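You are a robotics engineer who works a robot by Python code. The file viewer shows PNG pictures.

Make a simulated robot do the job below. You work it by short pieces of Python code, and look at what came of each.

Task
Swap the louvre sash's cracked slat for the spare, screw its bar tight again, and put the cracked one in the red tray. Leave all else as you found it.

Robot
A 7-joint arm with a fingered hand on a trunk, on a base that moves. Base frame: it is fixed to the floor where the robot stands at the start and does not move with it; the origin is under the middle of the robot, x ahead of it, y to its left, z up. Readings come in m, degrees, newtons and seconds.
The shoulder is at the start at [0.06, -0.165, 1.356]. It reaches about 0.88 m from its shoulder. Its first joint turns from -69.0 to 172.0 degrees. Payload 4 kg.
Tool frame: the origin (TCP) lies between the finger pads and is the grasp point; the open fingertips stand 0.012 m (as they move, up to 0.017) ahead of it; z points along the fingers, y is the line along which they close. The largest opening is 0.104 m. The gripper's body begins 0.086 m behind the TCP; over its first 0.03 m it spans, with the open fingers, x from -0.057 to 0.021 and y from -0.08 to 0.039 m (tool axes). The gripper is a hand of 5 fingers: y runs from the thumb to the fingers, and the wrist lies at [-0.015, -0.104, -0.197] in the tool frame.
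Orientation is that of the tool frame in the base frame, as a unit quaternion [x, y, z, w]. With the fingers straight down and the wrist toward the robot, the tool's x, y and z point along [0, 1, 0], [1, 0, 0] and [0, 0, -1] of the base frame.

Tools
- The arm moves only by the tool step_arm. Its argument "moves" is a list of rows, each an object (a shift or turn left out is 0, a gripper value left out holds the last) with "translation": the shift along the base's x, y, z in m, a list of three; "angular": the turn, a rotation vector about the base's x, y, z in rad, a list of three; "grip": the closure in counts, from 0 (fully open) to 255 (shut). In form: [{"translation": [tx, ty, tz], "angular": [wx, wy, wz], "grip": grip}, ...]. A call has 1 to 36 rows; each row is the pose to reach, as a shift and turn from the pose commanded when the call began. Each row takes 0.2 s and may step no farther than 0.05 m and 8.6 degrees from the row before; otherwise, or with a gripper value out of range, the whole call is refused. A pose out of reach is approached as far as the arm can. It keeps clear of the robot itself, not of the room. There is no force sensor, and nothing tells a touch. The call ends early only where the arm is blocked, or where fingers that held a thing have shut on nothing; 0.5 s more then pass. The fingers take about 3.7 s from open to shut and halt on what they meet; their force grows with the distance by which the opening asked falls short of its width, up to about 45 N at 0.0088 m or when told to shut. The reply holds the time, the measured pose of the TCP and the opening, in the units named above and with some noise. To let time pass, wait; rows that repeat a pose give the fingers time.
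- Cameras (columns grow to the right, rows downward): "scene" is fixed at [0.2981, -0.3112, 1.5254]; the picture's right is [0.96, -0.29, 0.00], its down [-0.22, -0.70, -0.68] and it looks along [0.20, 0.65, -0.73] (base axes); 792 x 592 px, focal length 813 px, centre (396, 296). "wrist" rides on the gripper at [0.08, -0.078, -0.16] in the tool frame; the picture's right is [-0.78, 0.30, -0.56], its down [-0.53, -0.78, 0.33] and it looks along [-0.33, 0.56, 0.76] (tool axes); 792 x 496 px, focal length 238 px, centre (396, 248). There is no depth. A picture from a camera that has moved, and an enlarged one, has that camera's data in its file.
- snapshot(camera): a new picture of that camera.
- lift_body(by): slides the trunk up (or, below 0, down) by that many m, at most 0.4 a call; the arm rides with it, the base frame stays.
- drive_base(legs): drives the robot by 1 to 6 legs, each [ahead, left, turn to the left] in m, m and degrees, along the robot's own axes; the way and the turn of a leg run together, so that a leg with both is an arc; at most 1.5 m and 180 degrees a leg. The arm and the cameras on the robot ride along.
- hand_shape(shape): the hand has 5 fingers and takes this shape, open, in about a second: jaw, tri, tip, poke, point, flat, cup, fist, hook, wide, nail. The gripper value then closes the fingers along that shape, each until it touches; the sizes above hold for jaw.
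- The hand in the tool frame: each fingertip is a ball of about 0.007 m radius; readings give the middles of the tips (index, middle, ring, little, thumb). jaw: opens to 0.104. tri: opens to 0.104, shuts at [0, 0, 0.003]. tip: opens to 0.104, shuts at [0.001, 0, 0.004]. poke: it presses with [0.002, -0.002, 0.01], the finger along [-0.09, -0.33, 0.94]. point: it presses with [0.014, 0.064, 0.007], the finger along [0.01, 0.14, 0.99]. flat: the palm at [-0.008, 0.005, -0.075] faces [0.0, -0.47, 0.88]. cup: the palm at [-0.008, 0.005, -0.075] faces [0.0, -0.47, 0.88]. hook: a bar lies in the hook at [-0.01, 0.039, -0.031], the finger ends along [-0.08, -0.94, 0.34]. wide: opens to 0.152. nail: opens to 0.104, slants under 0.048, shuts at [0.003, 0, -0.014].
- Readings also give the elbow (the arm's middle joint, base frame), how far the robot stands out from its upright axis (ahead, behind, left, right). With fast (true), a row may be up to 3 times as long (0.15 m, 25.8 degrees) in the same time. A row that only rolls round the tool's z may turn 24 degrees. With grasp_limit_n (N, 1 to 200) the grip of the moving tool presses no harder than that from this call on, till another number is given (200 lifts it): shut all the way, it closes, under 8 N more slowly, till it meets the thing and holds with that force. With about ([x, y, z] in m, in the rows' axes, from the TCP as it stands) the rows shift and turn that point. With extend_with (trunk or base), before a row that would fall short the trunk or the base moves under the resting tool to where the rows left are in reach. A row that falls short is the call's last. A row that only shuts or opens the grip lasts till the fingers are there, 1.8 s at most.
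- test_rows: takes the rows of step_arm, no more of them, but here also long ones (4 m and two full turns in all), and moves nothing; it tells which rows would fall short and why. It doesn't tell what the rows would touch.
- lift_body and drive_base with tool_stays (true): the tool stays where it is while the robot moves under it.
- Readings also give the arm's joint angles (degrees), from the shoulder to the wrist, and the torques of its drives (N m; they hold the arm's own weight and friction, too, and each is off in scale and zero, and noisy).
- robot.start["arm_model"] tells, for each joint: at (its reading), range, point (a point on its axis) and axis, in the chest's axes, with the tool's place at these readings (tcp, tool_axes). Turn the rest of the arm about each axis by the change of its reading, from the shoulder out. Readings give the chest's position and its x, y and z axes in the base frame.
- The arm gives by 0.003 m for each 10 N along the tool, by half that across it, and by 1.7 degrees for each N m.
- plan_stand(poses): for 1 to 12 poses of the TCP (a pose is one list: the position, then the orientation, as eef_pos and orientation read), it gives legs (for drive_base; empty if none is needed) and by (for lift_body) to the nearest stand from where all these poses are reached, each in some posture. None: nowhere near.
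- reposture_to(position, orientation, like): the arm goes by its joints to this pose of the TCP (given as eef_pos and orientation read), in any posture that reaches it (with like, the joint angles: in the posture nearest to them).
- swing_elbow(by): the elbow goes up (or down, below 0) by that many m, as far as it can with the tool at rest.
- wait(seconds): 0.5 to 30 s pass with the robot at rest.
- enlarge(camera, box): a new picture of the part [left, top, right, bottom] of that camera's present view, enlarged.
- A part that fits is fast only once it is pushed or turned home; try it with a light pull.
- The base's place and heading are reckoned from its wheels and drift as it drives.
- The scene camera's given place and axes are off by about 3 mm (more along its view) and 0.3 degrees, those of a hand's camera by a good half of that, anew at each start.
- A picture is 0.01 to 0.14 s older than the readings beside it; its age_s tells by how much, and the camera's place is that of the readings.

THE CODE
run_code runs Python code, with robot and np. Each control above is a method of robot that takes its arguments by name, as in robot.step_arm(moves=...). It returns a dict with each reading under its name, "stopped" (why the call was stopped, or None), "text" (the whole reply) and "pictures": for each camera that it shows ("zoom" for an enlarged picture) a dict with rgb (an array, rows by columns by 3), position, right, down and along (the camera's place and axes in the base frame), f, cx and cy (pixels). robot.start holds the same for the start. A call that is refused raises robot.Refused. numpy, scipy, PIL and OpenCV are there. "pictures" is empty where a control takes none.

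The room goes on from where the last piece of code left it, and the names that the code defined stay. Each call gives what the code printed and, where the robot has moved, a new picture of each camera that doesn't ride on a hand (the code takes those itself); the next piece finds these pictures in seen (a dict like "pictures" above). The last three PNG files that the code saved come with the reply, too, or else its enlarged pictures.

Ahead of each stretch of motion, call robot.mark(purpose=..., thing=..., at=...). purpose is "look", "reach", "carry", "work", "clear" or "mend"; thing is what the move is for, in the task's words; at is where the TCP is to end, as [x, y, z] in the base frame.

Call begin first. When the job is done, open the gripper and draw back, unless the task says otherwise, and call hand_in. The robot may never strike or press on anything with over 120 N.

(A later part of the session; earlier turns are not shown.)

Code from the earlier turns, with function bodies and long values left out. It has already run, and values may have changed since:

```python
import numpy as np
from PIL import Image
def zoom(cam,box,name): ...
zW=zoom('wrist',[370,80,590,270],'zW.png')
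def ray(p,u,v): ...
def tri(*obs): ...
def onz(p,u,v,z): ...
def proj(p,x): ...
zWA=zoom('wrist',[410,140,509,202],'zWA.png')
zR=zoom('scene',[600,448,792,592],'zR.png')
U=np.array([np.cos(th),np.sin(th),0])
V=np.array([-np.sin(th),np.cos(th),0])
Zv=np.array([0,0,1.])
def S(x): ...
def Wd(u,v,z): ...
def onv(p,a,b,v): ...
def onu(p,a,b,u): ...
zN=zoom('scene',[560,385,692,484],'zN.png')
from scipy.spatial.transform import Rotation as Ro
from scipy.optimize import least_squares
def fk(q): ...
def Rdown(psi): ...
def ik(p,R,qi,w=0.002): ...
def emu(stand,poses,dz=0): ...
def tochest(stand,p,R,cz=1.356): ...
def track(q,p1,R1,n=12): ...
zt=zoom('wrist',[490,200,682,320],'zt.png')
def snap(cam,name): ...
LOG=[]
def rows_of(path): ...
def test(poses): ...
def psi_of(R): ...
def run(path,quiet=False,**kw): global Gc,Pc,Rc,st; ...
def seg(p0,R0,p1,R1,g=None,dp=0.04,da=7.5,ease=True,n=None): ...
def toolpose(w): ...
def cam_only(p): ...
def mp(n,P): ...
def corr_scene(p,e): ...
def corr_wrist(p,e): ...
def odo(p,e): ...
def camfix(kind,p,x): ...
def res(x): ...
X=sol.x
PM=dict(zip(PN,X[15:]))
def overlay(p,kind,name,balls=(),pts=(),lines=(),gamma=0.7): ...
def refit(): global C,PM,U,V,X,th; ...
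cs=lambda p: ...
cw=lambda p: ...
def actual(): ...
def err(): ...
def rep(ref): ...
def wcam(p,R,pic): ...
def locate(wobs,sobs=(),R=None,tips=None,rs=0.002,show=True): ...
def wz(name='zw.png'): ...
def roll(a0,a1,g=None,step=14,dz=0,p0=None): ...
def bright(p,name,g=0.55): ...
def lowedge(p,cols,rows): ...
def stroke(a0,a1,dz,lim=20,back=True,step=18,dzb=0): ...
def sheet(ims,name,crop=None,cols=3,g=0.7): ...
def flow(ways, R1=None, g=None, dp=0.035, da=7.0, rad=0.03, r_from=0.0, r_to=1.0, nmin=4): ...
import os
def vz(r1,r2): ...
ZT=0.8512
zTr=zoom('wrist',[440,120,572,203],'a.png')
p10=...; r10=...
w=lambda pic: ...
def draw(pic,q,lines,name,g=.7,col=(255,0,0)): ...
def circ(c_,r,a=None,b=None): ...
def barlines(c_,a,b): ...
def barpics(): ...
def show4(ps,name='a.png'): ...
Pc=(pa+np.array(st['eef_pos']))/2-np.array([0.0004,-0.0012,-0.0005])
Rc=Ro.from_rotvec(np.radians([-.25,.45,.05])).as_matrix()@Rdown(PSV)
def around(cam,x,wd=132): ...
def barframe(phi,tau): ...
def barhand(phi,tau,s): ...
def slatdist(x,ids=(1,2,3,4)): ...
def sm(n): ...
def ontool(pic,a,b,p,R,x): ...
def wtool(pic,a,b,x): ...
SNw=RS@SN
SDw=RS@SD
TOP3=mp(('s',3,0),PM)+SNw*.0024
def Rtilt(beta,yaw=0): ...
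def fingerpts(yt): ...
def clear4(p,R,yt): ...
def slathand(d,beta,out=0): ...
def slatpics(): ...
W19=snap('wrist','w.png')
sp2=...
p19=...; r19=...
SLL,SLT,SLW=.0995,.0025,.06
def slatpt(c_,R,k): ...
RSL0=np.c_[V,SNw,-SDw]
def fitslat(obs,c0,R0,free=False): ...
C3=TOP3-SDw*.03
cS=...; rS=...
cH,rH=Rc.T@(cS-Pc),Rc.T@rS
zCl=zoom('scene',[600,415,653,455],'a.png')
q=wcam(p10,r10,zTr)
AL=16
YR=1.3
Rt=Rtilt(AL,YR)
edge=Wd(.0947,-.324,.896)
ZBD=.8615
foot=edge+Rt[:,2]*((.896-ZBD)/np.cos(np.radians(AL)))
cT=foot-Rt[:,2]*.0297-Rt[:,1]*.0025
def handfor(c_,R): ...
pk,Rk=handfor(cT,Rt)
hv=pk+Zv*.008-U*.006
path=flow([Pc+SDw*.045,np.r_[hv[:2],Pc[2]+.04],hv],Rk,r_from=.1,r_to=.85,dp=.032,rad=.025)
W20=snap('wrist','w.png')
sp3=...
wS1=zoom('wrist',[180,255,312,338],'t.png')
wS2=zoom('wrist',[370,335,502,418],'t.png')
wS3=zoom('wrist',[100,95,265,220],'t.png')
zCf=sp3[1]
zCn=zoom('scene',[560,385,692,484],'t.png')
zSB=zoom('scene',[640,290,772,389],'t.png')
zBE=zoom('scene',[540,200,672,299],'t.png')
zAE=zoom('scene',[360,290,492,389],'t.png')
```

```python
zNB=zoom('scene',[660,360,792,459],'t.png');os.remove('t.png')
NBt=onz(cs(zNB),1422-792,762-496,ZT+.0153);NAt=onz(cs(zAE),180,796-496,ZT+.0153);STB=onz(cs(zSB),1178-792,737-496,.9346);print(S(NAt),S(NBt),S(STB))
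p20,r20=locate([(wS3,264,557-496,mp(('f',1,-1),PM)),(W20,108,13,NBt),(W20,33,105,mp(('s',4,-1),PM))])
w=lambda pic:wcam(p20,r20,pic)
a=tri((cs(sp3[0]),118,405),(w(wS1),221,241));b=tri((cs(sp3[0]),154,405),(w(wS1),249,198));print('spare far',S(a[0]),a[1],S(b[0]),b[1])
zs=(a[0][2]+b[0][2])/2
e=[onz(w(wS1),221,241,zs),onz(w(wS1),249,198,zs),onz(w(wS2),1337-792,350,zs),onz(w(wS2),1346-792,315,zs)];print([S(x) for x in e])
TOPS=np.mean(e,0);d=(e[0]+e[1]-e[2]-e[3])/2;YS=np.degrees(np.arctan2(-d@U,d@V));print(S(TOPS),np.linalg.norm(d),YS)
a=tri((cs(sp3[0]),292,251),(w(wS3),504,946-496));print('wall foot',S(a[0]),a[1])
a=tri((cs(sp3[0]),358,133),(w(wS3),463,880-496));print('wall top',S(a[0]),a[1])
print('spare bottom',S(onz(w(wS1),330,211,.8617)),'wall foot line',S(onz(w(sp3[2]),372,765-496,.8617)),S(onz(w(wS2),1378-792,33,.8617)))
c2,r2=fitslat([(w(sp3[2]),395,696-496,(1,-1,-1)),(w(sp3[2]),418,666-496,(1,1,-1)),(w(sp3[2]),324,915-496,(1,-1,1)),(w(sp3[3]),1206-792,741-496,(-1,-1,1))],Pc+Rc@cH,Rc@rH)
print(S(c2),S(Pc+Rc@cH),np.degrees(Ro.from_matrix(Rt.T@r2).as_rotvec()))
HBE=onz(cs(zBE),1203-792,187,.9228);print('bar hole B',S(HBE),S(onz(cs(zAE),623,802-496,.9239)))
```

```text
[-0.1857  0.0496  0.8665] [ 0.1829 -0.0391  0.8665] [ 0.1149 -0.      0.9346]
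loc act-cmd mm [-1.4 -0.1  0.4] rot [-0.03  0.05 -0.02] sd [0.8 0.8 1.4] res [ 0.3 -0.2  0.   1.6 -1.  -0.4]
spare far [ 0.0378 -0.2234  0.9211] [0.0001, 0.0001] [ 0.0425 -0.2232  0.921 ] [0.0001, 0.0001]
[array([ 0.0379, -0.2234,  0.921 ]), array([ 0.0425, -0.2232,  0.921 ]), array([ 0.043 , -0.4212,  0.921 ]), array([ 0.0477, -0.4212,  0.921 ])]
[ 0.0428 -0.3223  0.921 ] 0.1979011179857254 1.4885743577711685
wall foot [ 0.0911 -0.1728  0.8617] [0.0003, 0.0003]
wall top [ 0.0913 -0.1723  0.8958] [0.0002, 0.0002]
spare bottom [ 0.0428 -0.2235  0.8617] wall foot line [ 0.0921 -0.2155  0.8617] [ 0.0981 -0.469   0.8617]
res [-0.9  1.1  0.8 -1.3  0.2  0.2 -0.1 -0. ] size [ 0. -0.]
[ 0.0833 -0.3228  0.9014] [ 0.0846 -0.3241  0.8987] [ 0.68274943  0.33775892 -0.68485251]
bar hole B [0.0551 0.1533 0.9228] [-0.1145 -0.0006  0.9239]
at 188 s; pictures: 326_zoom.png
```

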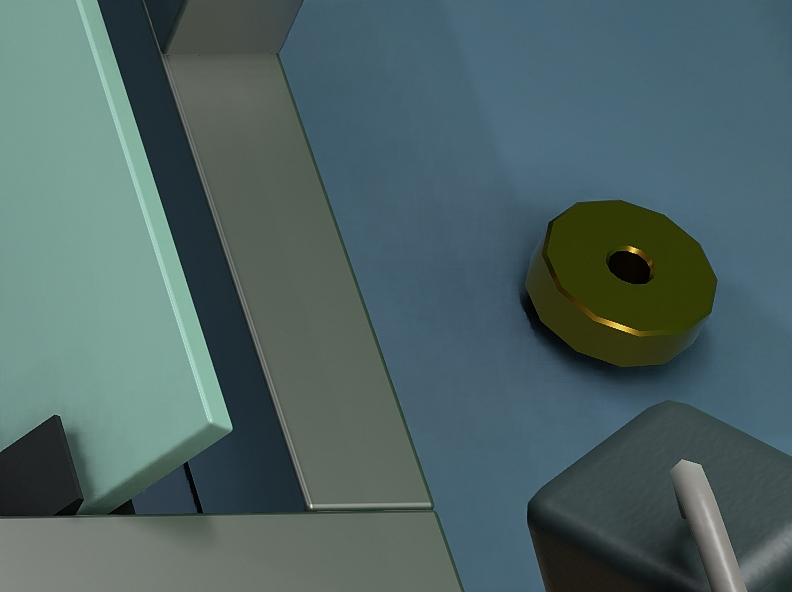

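```python
PK=Pc+U*.0073-Zv*.0093;RK=Rc.copy()
run([(Pc+U*.003-Zv*.003,Rc,None),(Pc+U*.0062-Zv*.0072,Rc,None),(PK,Rc,None)])
k0=[zoom('wrist',[200,190,332,273],'t.png'),zoom('wrist',[370,305,502,388],'t.png')]
robot.mark(purpose='clear',thing="the cracked slat",at=(Pc+Zv*.03).tolist())
run([(PK,Rc,211)])
k1=[zoom('wrist',[200,190,332,273],'t.png'),zoom('wrist',[370,305,502,388],'t.png')];show4(k0+k1)
```

```text
t 188.6 S [ 0.0997 -0.324   0.9096] psi -16.1 err mm [-0.2 -1.8 -1.3] deg [-0.09  0.17 -0.04] w 0.0001 
  q [-23.0, 40.1, 38.9, 89.9, 37.2, -69.9, 22.3] tau [2.27, 13.83, 3.93, 5.43, -0.25, 0.77, 0.08] 
  tips [[0.0085, 0.0049, 0.0043], [-0.0093, 0.0063, 0.0042], [0.0002, -0.0088, 0.0032]] elbow [-0.2716 -0.4385  1.1152]
t 190.4 S [ 0.0997 -0.324   0.9096] psi -16.1 err mm [-1.1 -1.6 -1. ] deg [-0.09  0.01  0.12] w 0.0183 
  q [-23.0, 40.1, 39.0, 89.9, 37.3, -69.9, 22.2] tau [1.34, 12.61, 3.75, 5.2, -0.19, 0.58, 0.08] 
  tips [[0.0095, 0.0164, 0.0037], [-0.0087, 0.0163, 0.0039], [-0.0016, -0.0174, 0.0036]] elbow [-0.2716 -0.4385  1.1152]
at 190 s; pictures: scene, a.png
```

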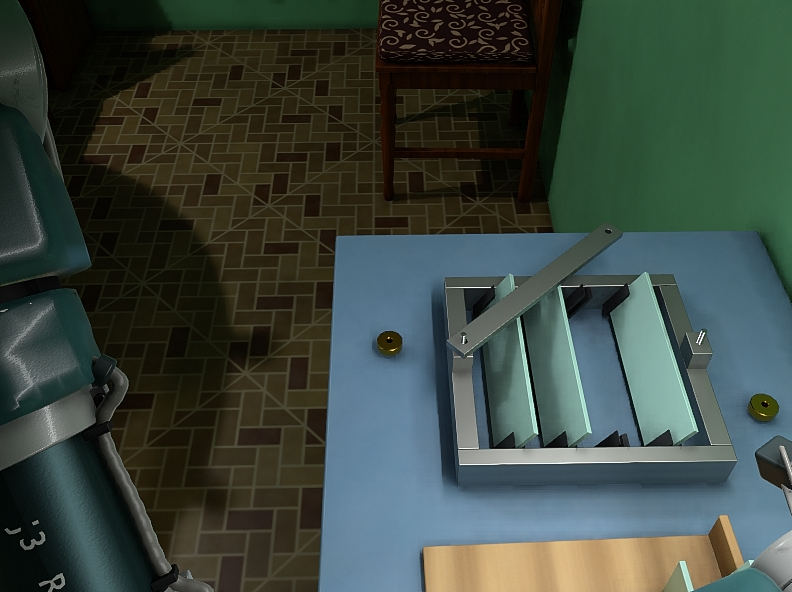

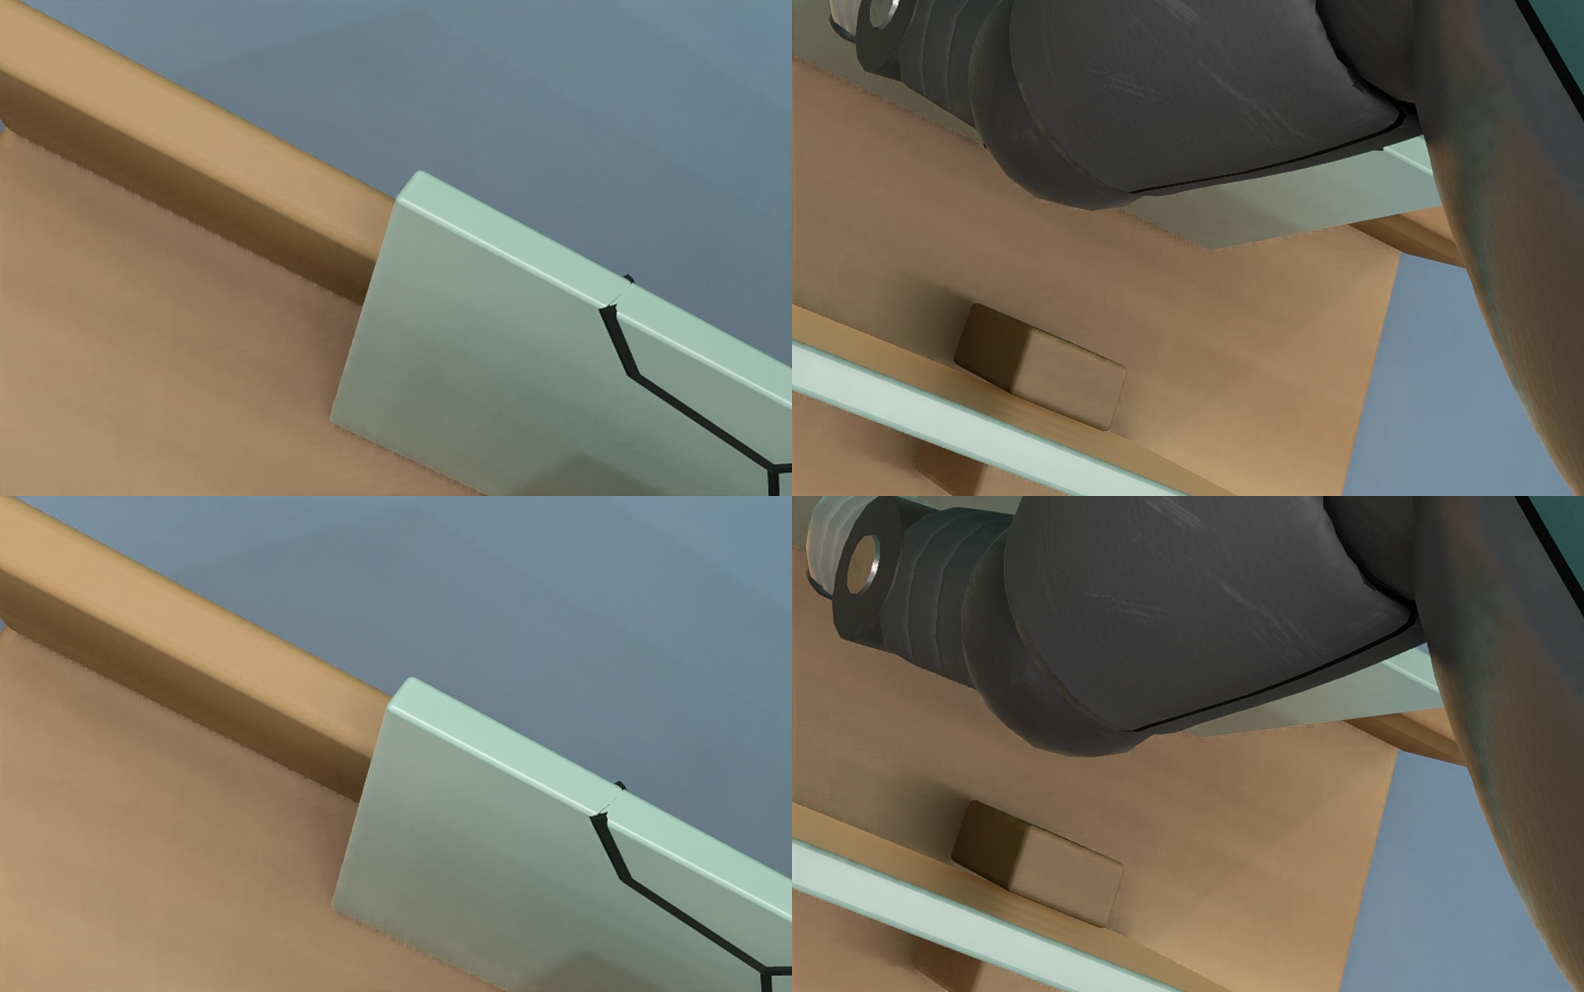

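```python
Rg=Rtilt(-4,YS);pg=TOPS-Zv*.014-Rg@[0,-.0012,.0035]+np.array([.0013,.0002,-.0003])
robot.mark(purpose='reach',thing="the spare slat",at=pg.tolist())
path=flow([Pc-Rc[:,2]*.036,pg+Zv*.036,pg+Zv*.022],Rg,r_from=.25,r_to=.85,dp=.016,rad=.012)
print(len(path),test([(p_,R_) for p_,R_,g in path]+[(pg,Rg)]))
run(path)
W21=snap('wrist','w.png')
def slatlines(c_,R):
    K=lambda *k:c_+R@(np.array(k)*[.0991,.0025,.0297]);L=[]
    for j in(-1,1):L.append([K(-1,j,-1),K(1,j,-1),K(1,j,1),K(-1,j,1),K(-1,j,-1)])
    return L
RSP=Rtilt(0,YS);CSP=TOPS-Zv*.0297
k2=[zoom('wrist',[200,190,332,273],'t.png'),zoom('wrist',[370,305,502,388],'t.png'),wz('t.png')]
show4([draw(k,wcam(Pc+[-.0013,-.0002,.0003],Rc,k),slatlines(CSP,RSP),None) for k in k2]+[zoom('scene',[660,493,792,592],'t.png')])
```

```text
11 every row is in reach
t 192.8 S [ 0.0449 -0.3217  0.9323] psi -13.7 err mm [-0.8 -1.7 -0.3] deg [-0.18 -0.06 -0.08] w 0.0183 
  q [-35.1, 25.2, 44.5, 111.3, 24.5, -58.4, 24.7] tau [-1.56, 8.28, 3.2, 5.58, -0.36, 0.89, 0.07] 
  tips [[0.0095, 0.0164, 0.0037], [-0.0087, 0.0163, 0.0039], [-0.0016, -0.0174, 0.0036]] elbow [-0.3783 -0.4447  1.1033]
at 193 s; pictures: scene, w.png, a.png
```

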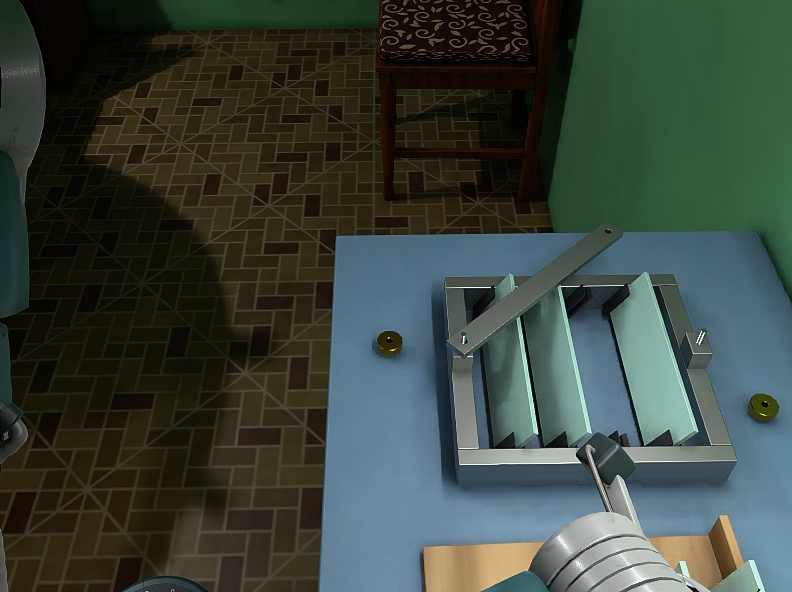

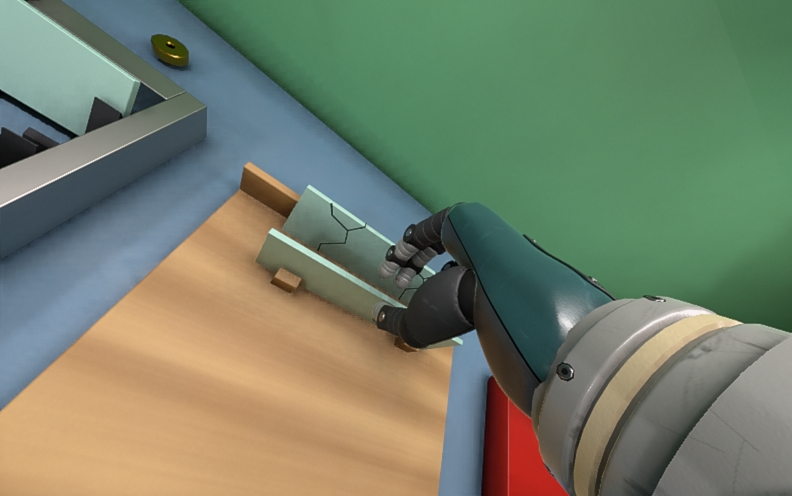

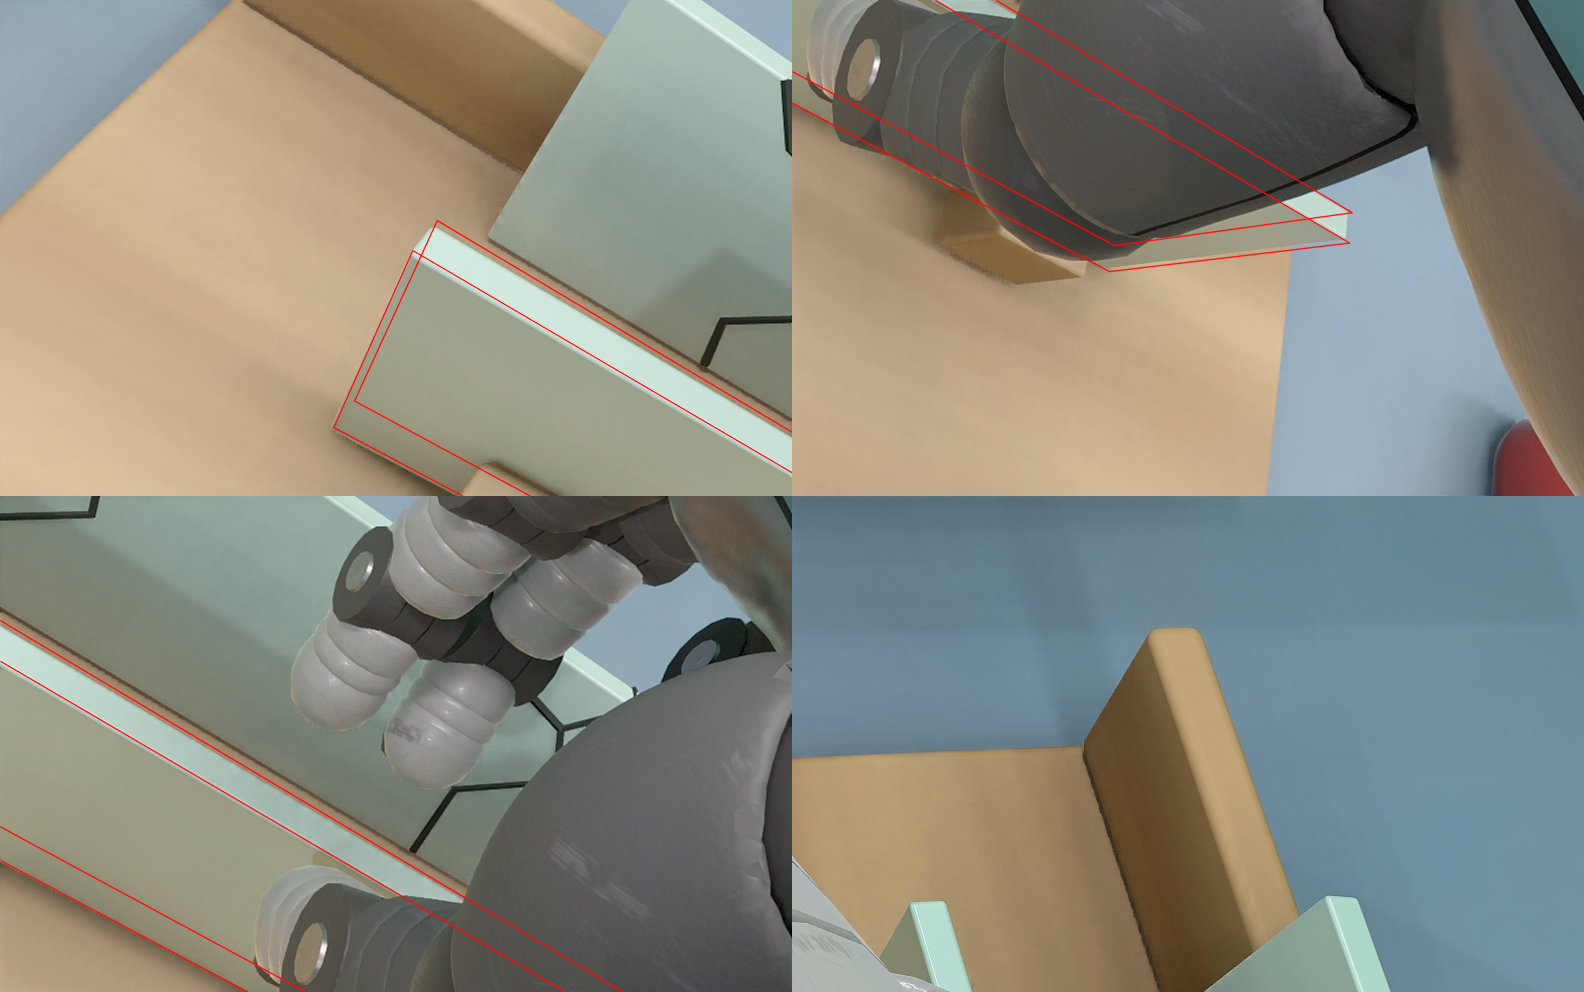

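```python
zCr=zoom('scene',[660,493,792,592],'t.png')
run([(pg+Zv*h_,Rg,None) for h_ in (.017,.010,.004,.001,0)]+[(pg,Rg,255)],grasp_limit_n=16)
D=.014
robot.mark(purpose='carry',thing="the spare slat, into the sash's empty clips",at=slathand(D,12,0)[0].tolist())
run([(pg+Zv*h_,Rg,None) for h_ in (.002,.007,.014,.022,.030,.036)])
k3=[zoom('wrist',[200,190,332,273],'t.png'),zoom('wrist',[370,305,502,388],'t.png')]
p,R=slathand(D,26,.054)
path=flow([pg+Zv*.072,p+SDw*.022,p],R,r_from=.15,r_to=.85,dp=.03,rad=.025)
print(len(path),test([(p_,R_) for p_,R_,g in path]))
run(path)
def ins():return [zoom('scene',[590,370,722,469],'t.png'),zoom('wrist',[200,190,332,273],'t.png'),zoom('wrist',[370,305,502,388],'t.png')]
k4=ins();W22=snap('wrist','w.png');show4(k4+[k3[0]])
```

```text
t 196.4 S [ 0.0449 -0.3217  0.9103] psi -13.7 err mm [-1.  -1.6 -0.3] deg [-0.34 -0.04 -0.08] w 0.0003 
  q [-34.0, 24.0, 42.7, 108.4, 22.9, -55.5, 24.2] tau [-1.64, 8.83, 2.62, 5.75, -0.09, 0.76, 0.15] 
  tips [[0.0087, 0.0079, 0.0041], [-0.0058, 0.0068, 0.0042], [0.0004, -0.0071, 0.003]] elbow [-0.3771 -0.4396  1.0985]
t 198.1 S [ 0.0449 -0.3217  0.9463] psi -13.7 err mm [-0.2 -1.9 -0.9] deg [-0.17 -0.06 -0.24] w 0.0003 
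  q [-35.4, 25.8, 45.7, 112.9, 25.4, -60.5, 24.8] tau [-1.32, 9.65, 3.72, 6.47, -0.42, 0.93, 0.16] 
  tips [[0.0096, 0.0081, 0.0037], [-0.0053, 0.006, 0.004], [0.0023, -0.0067, 0.0028]] elbow [-0.3728 -0.452   1.1061]
16 every row is in reach
t 202.5 S [ 0.0614 -0.0002  0.9506] psi -15.2 err mm [-0.8 -2.1 -1.4] deg [-0.28 -0.09  0.29] w 0.0003 
  q [23.0, 30.2, -1.3, 84.7, 21.2, -100.0, 44.5] tau [13.29, 8.05, 1.98, 6.31, -0.16, 0.26, 0.06] 
  tips [[0.0095, 0.01, 0.0048], [-0.0079, 0.0055, 0.0038], [0.0018, -0.007, 0.0034]] elbow [-0.1715 -0.2369  1.0963]
at 202 s; pictures: scene, w.png, a.png
```

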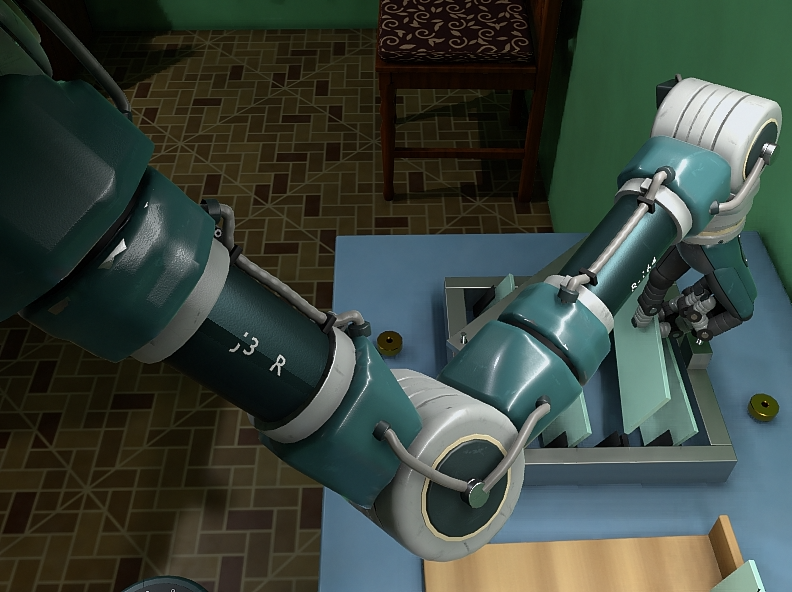

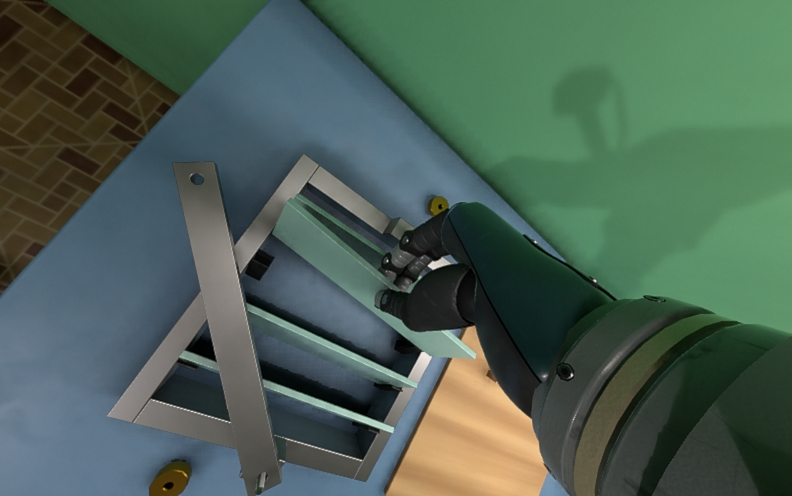

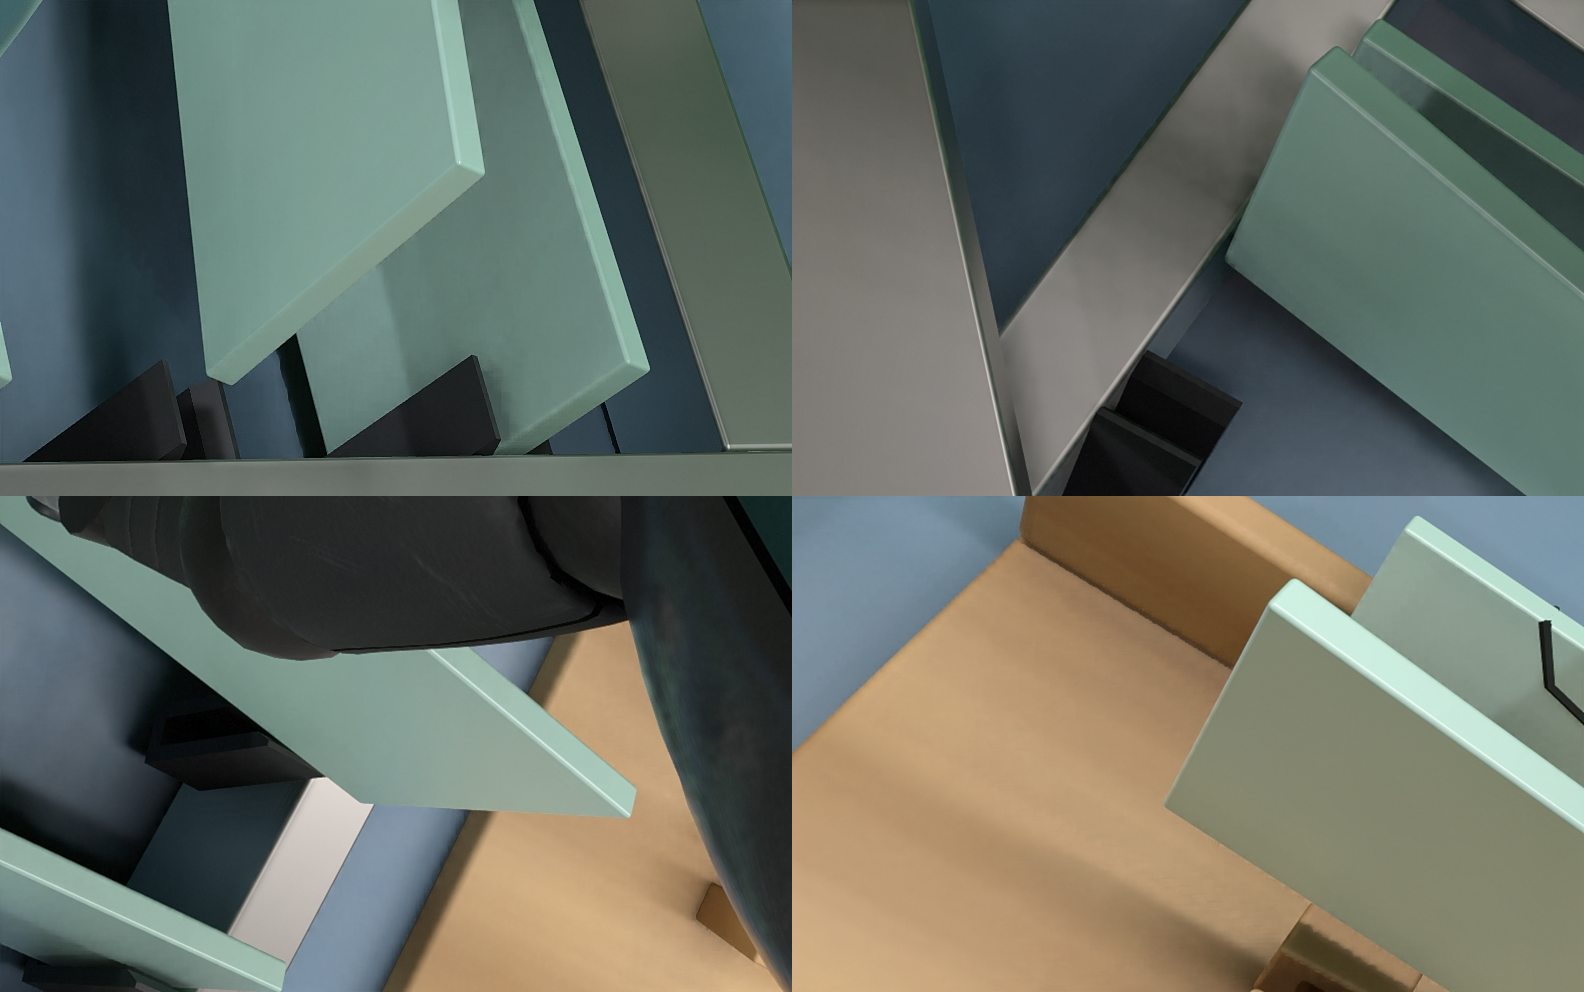

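```python
SLL,SLW=.0991,.0594
p22,r22=locate([(k4[1],1364-792,38,mp(('s',4,1),PM)),(k4[2],283,991-496,mp(('s',2,-1),PM)),(W22,305,154,mp(('f',1,1),PM)),(W22,106,416,mp(('f',-1,1),PM))])
w=lambda pic:wcam(p22,r22,pic)
cS,rS=fitslat([(cs(k4[0]),459,162,(-1,-1,-1)),(cs(k4[0]),485,173,(-1,1,-1)),(cs(k4[0]),206,376,(-1,-1,1)),(cs(k4[0]),232,386,(-1,1,1)),
 (w(k4[1]),1311-792,70,(1,-1,-1)),(w(k4[1]),1337-792,44,(1,1,-1)),(w(k4[1]),1225-792,260,(1,-1,1)),(w(k4[2]),361,803-496,(-1,-1,1)),(w(k4[2]),631,819-496,(-1,-1,-1)),(w(k4[2]),638,789-496,(-1,1,-1))],C3+SDw*.052,RSL0)
def relseat(c_,R):
    print('centre rel seat (v,n,down) mm',(RSL0.T@(c_-C3)*1000).round(1),'rot deg',np.degrees(Ro.from_matrix(RSL0.T@R).as_rotvec()).round(2),'bottom ends',[(RSL0.T@(c_+R@[s*SLL,0,SLW/2]-C3)*1000).round(1) for s in(-1,1)])
relseat(cS,rS)
# clip geometry in seat axes
rel=lambda x:(RSL0.T@(np.array(x)-C3)*1000).round(1)
for n,o1,o2 in [('far lower leaf outer tip',(cs(zCf),1052-792,284),(w(k4[1]),1243-792,403)),('far upper leaf outer tip at jamb',(cs(zCf),986-792,201),(w(k4[1]),1096-792,411)),('near upper leaf inner-end tip',(cs(zCl),255,223),(w(k4[2]),268,744-496))]:
    a=tri(o1,o2);print(n,rel(a[0]),a[1])
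for n,pt in [('upper tip outer',(255,223)),('upper tip inner',(267,227)),('lower chamfer start',(322,292)),('lower tip inner',(389,269)),('lower tip outer',(401,273))]:print(n,rel(onv(cs(zCl),*pt,-.0855)))
for n,pt in [('upper tip',(1004-792,263)),('lower tip outer',(1052-792,284)),('bottom lower inner',(912-792,394)),('bottom outer',(908-792,412))]:print('far',n,rel(onv(cs(zCf),*pt,.0855)))
print('jambs',rel(onz(cs(zCl),500,468,PM['zf'])),rel(onz(cs(zCf),1100-792,214,PM['zf'])),rel(onz(w(k4[1]),1190-792,290,PM['zf'])),rel(onz(w(k4[2]),270,852-496,PM['zf'])))
print('old slat',rel(tri((cs(zN),489,278),(camfix('w0',zWA,X),739,347))[0]),rel(onv(cs(zN),366,365,-.0994)),rel(onv(cs(zN),512,286,-.0994)),rel(onv(cs(zN),395,369,-.0994)))
```

```text
loc act-cmd mm [-2.2 -1.5 -0.4] rot [-0.06 -0.02  0.11] sd [0.2 0.2 0.3] res [-0.2 -0.   0.2  0.2 -1.4 -0.5  1.3 -0. ]
res [-1.5 -0.4  0.8  0.4 -0.5 -1.3  1.  -0.5 -1.   0.5  2.   0.5  0.1  0.4 -0.3 -0.4 -0.3  0.5  0.1 -1.2] size [0. 0.]
centre rel seat (v,n,down) mm [ -0.4   0.4 -51.5] rot deg [-5.56  0.85  8.22] bottom ends [array([-98.3, -10.8, -19.8]), array([ 97.9,  17.3, -24.1])]
far lower leaf outer tip [85.8  5.2 -6.2] [0.0001, 0.0001]
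far upper leaf outer tip at jamb [100.9  -6.5  -6. ] [0.0001, 0.0001]
near upper leaf inner-end tip [-85.3  -6.6  -6.1] [0.0, 0.0]
upper tip outer [-85.3  -6.6  -6.1]
upper tip inner [-85.3  -5.6  -6.1]
lower chamfer start [-85.3   2.4  -2.1]
lower tip inner [-85.3   4.3  -6.1]
lower tip outer [-85.3   5.3  -6.2]
far upper tip [85.7 -6.  -6.3]
far lower tip outer [85.7  5.1 -6.1]
far bottom lower inner [85.7  1.9 29.4]
far bottom outer [85.7  4.4 33.7]
jambs [-100.5    6.7   -8.8] [101.3  14.  -13.1] [100.5  13.6 -12.9] [-100.3  -20.     6.5]
old slat [-99.3  -2.5 -30. ] [-99.2  -2.4  -2.6] [-99.2   2.3 -29.8] [-99.2   2.3  -3.9]
at 202 s; pictures: none, as the robot has not moved
```

```python
def aim(cS,rS,out,n=-.00065,v=0):
    dR=RSL0@rS.T;return C3+RSL0@[v,n,-out]+dR@(Pc-cS),dR@Rc
p,R=aim(cS,rS,.0405)
path=flow([p],R,dp=.004,da=2.5)
print(len(path),test([(p,R)]));run(path)
k5=ins();W23=snap('wrist','w.png');show4(k5+[W23])
```

```text
8 every row is in reach
t 204.2 S [0.0567 0.0007 0.9405] psi -5.5 err mm [-0.2 -2.3 -1.1] deg [0.1  0.09 0.06] w 0.0003 
  q [24.0, 30.6, 0.3, 79.6, 28.4, -98.2, 35.4] tau [13.87, 8.44, 1.62, 6.05, 0.07, 0.14, 0.05] 
  tips [[0.009, 0.0078, 0.003], [-0.0079, 0.0055, 0.0038], [0.001, -0.008, 0.0033]] elbow [-0.1674 -0.2349  1.0985]
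at 204 s; pictures: scene, w.png, a.png
```

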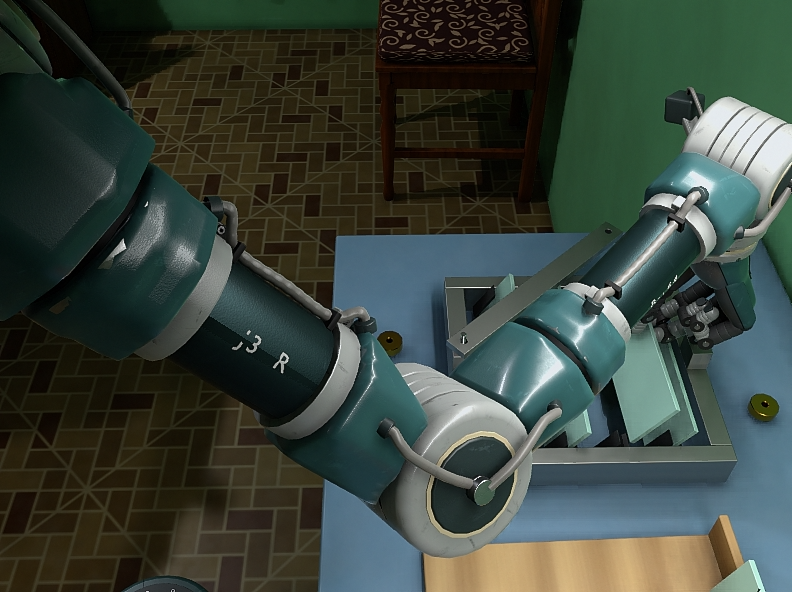

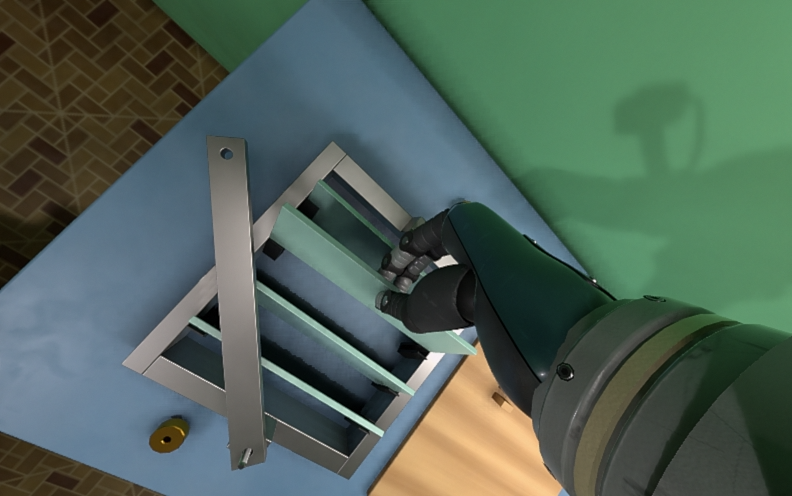

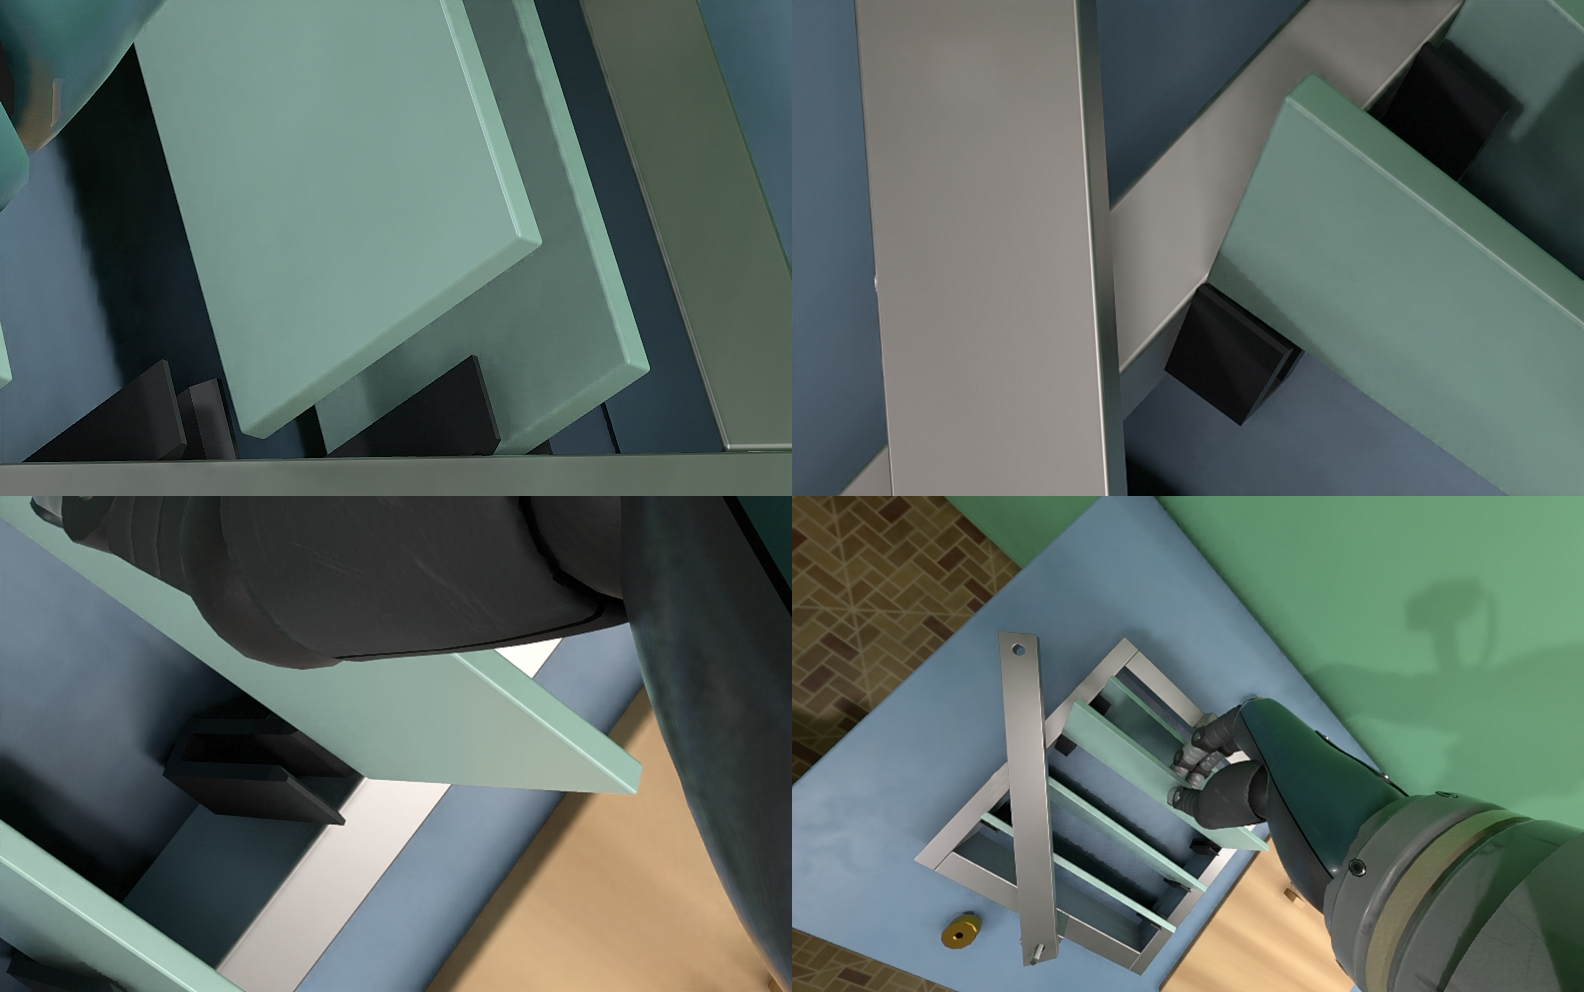

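```python
seat=lambda *a:C3+RSL0@np.array(a)/1000
def loc_sash(extra=()):
    # zoom on frame corners, snap predicted corners by hand later
    pass
zc1=around('wrist',mp(('f',1,1),PM));zc2=around('wrist',mp(('s',2,-1),PM))
show4([zc1,zc2,(k5[1]['rgb']/255.)**.6*255,(k5[2]['rgb']/255.)**.6*255])
```

```text
at 204 s; pictures: a.png
```

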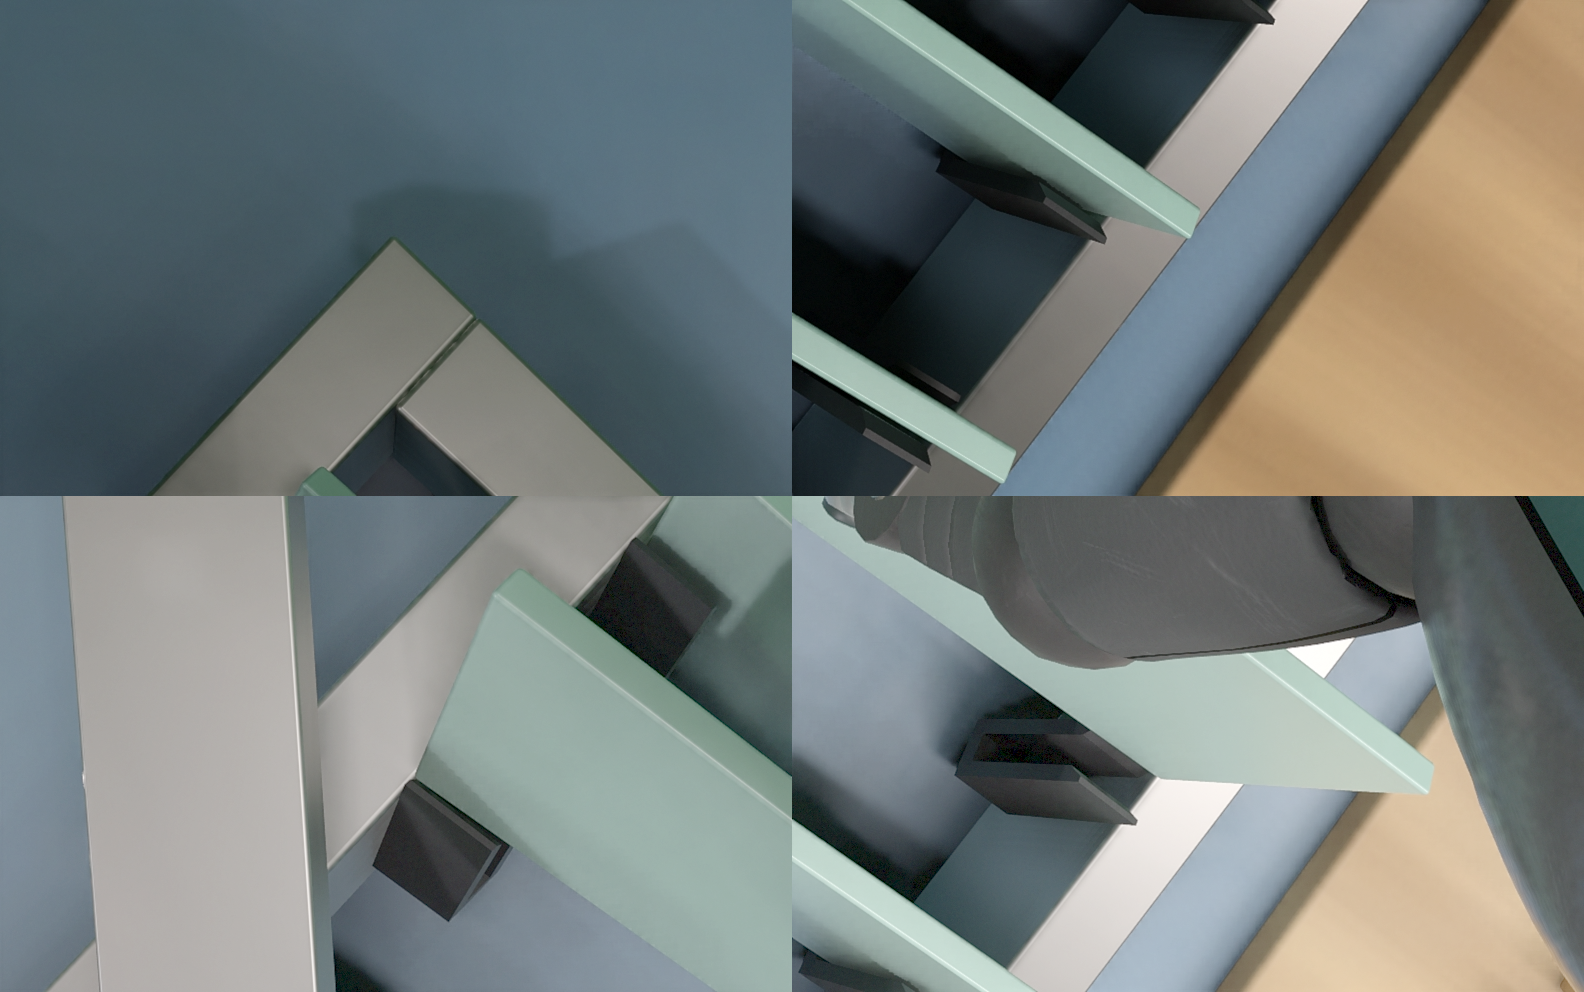

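```python
p23,r23=locate([(zc1,394,236,mp(('f',1,1),PM)),(zc1,302,486,mp(('s',4,1),PM)),(zc2,1191-792,239,mp(('s',2,-1),PM)),(zc2,1005-792,483,mp(('s',1,-1),PM)),(k5[1],407,289,seat(100.7,-6.5,-6.1)),(k5[2],1078-792,780-496,seat(-85.3,-6.6,-6.1))])
w=lambda pic:wcam(p23,r23,pic)
cS,rS=fitslat([(cs(k5[0]),520,236,(-1,-1,-1)),(cs(k5[0]),543,244,(-1,1,-1)),(cs(k5[0]),241,431,(-1,-1,1)),(cs(k5[0]),264,440,(-1,1,1)),
 (w(k5[1]),494,98,(1,-1,-1)),(w(k5[1]),520,72,(1,1,-1)),(w(k5[1]),415,281,(1,-1,1)),(w(k5[2]),364,282,(-1,-1,1)),(w(k5[2]),637,299,(-1,-1,-1)),(w(k5[2]),643,269,(-1,1,-1))],C3+SDw*.04,RSL0)
relseat(cS,rS)
```

```text
loc act-cmd mm [-1.3 -1.1  0.3] rot [ 0.05  0.12 -0.09] sd [0.1 0.1 0.2] res [-0.9  1.1  2.  -0.8  0.2 -0.6  0.   0.4 -1.2 -0.3 -0.3  0.4]
res [-1.3 -0.7  0.3 -0.6 -0.8 -0.3  0.5 -1.5 -0.   1.9  2.5 -0.  -0.9 -0.1  2.1 -0.6 -1.   0.3 -0.5 -1.3] size [0. 0.]
centre rel seat (v,n,down) mm [  0.5  -0.8 -41.5] rot deg [-0.56  0.69 -2.54] bottom ends [array([-98.2,   3.9, -10.7]), array([ 99.8,  -4.9, -13. ])]
at 204 s; pictures: none, as the robot has not moved
```

```python
p,R=aim(cS,rS,.038)
run(seg(Pc,Rc,p,R,n=3))
k6=ins();zc1=around('wrist',mp(('f',1,1),PM));zc2=around('wrist',mp(('s',2,-1),PM))
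gam=lambda p_:(p_['rgb']/255.)**.65*255
show4([gam(k6[0]),gam(k6[1]),gam(k6[2]),zc2]);print(proj(wcam(Pc+(p23-LOG[-2]['Pc']),Rc,zc1),mp(('f',1,1),PM)));Image.fromarray(zc1['rgb']).save('b.png')
```

```text
t 205.0 S [0.0552 0.0004 0.9372] psi -8.5 err mm [ 0.8 -2.  -0.6] deg [ 0.09 -0.16  0.31] w 0.0003 
  q [24.6, 30.2, -0.6, 78.9, 26.9, -99.2, 37.3] tau [14.06, 7.81, 1.68, 6.58, -0.14, 0.11, 0.12] 
  tips [[0.009, 0.0078, 0.003], [-0.0079, 0.0055, 0.0038], [0.001, -0.008, 0.0033]] elbow [-0.1688 -0.2307  1.0977]
[394.29991736 237.64913043]
at 205 s; pictures: scene, a.png, b.png
```

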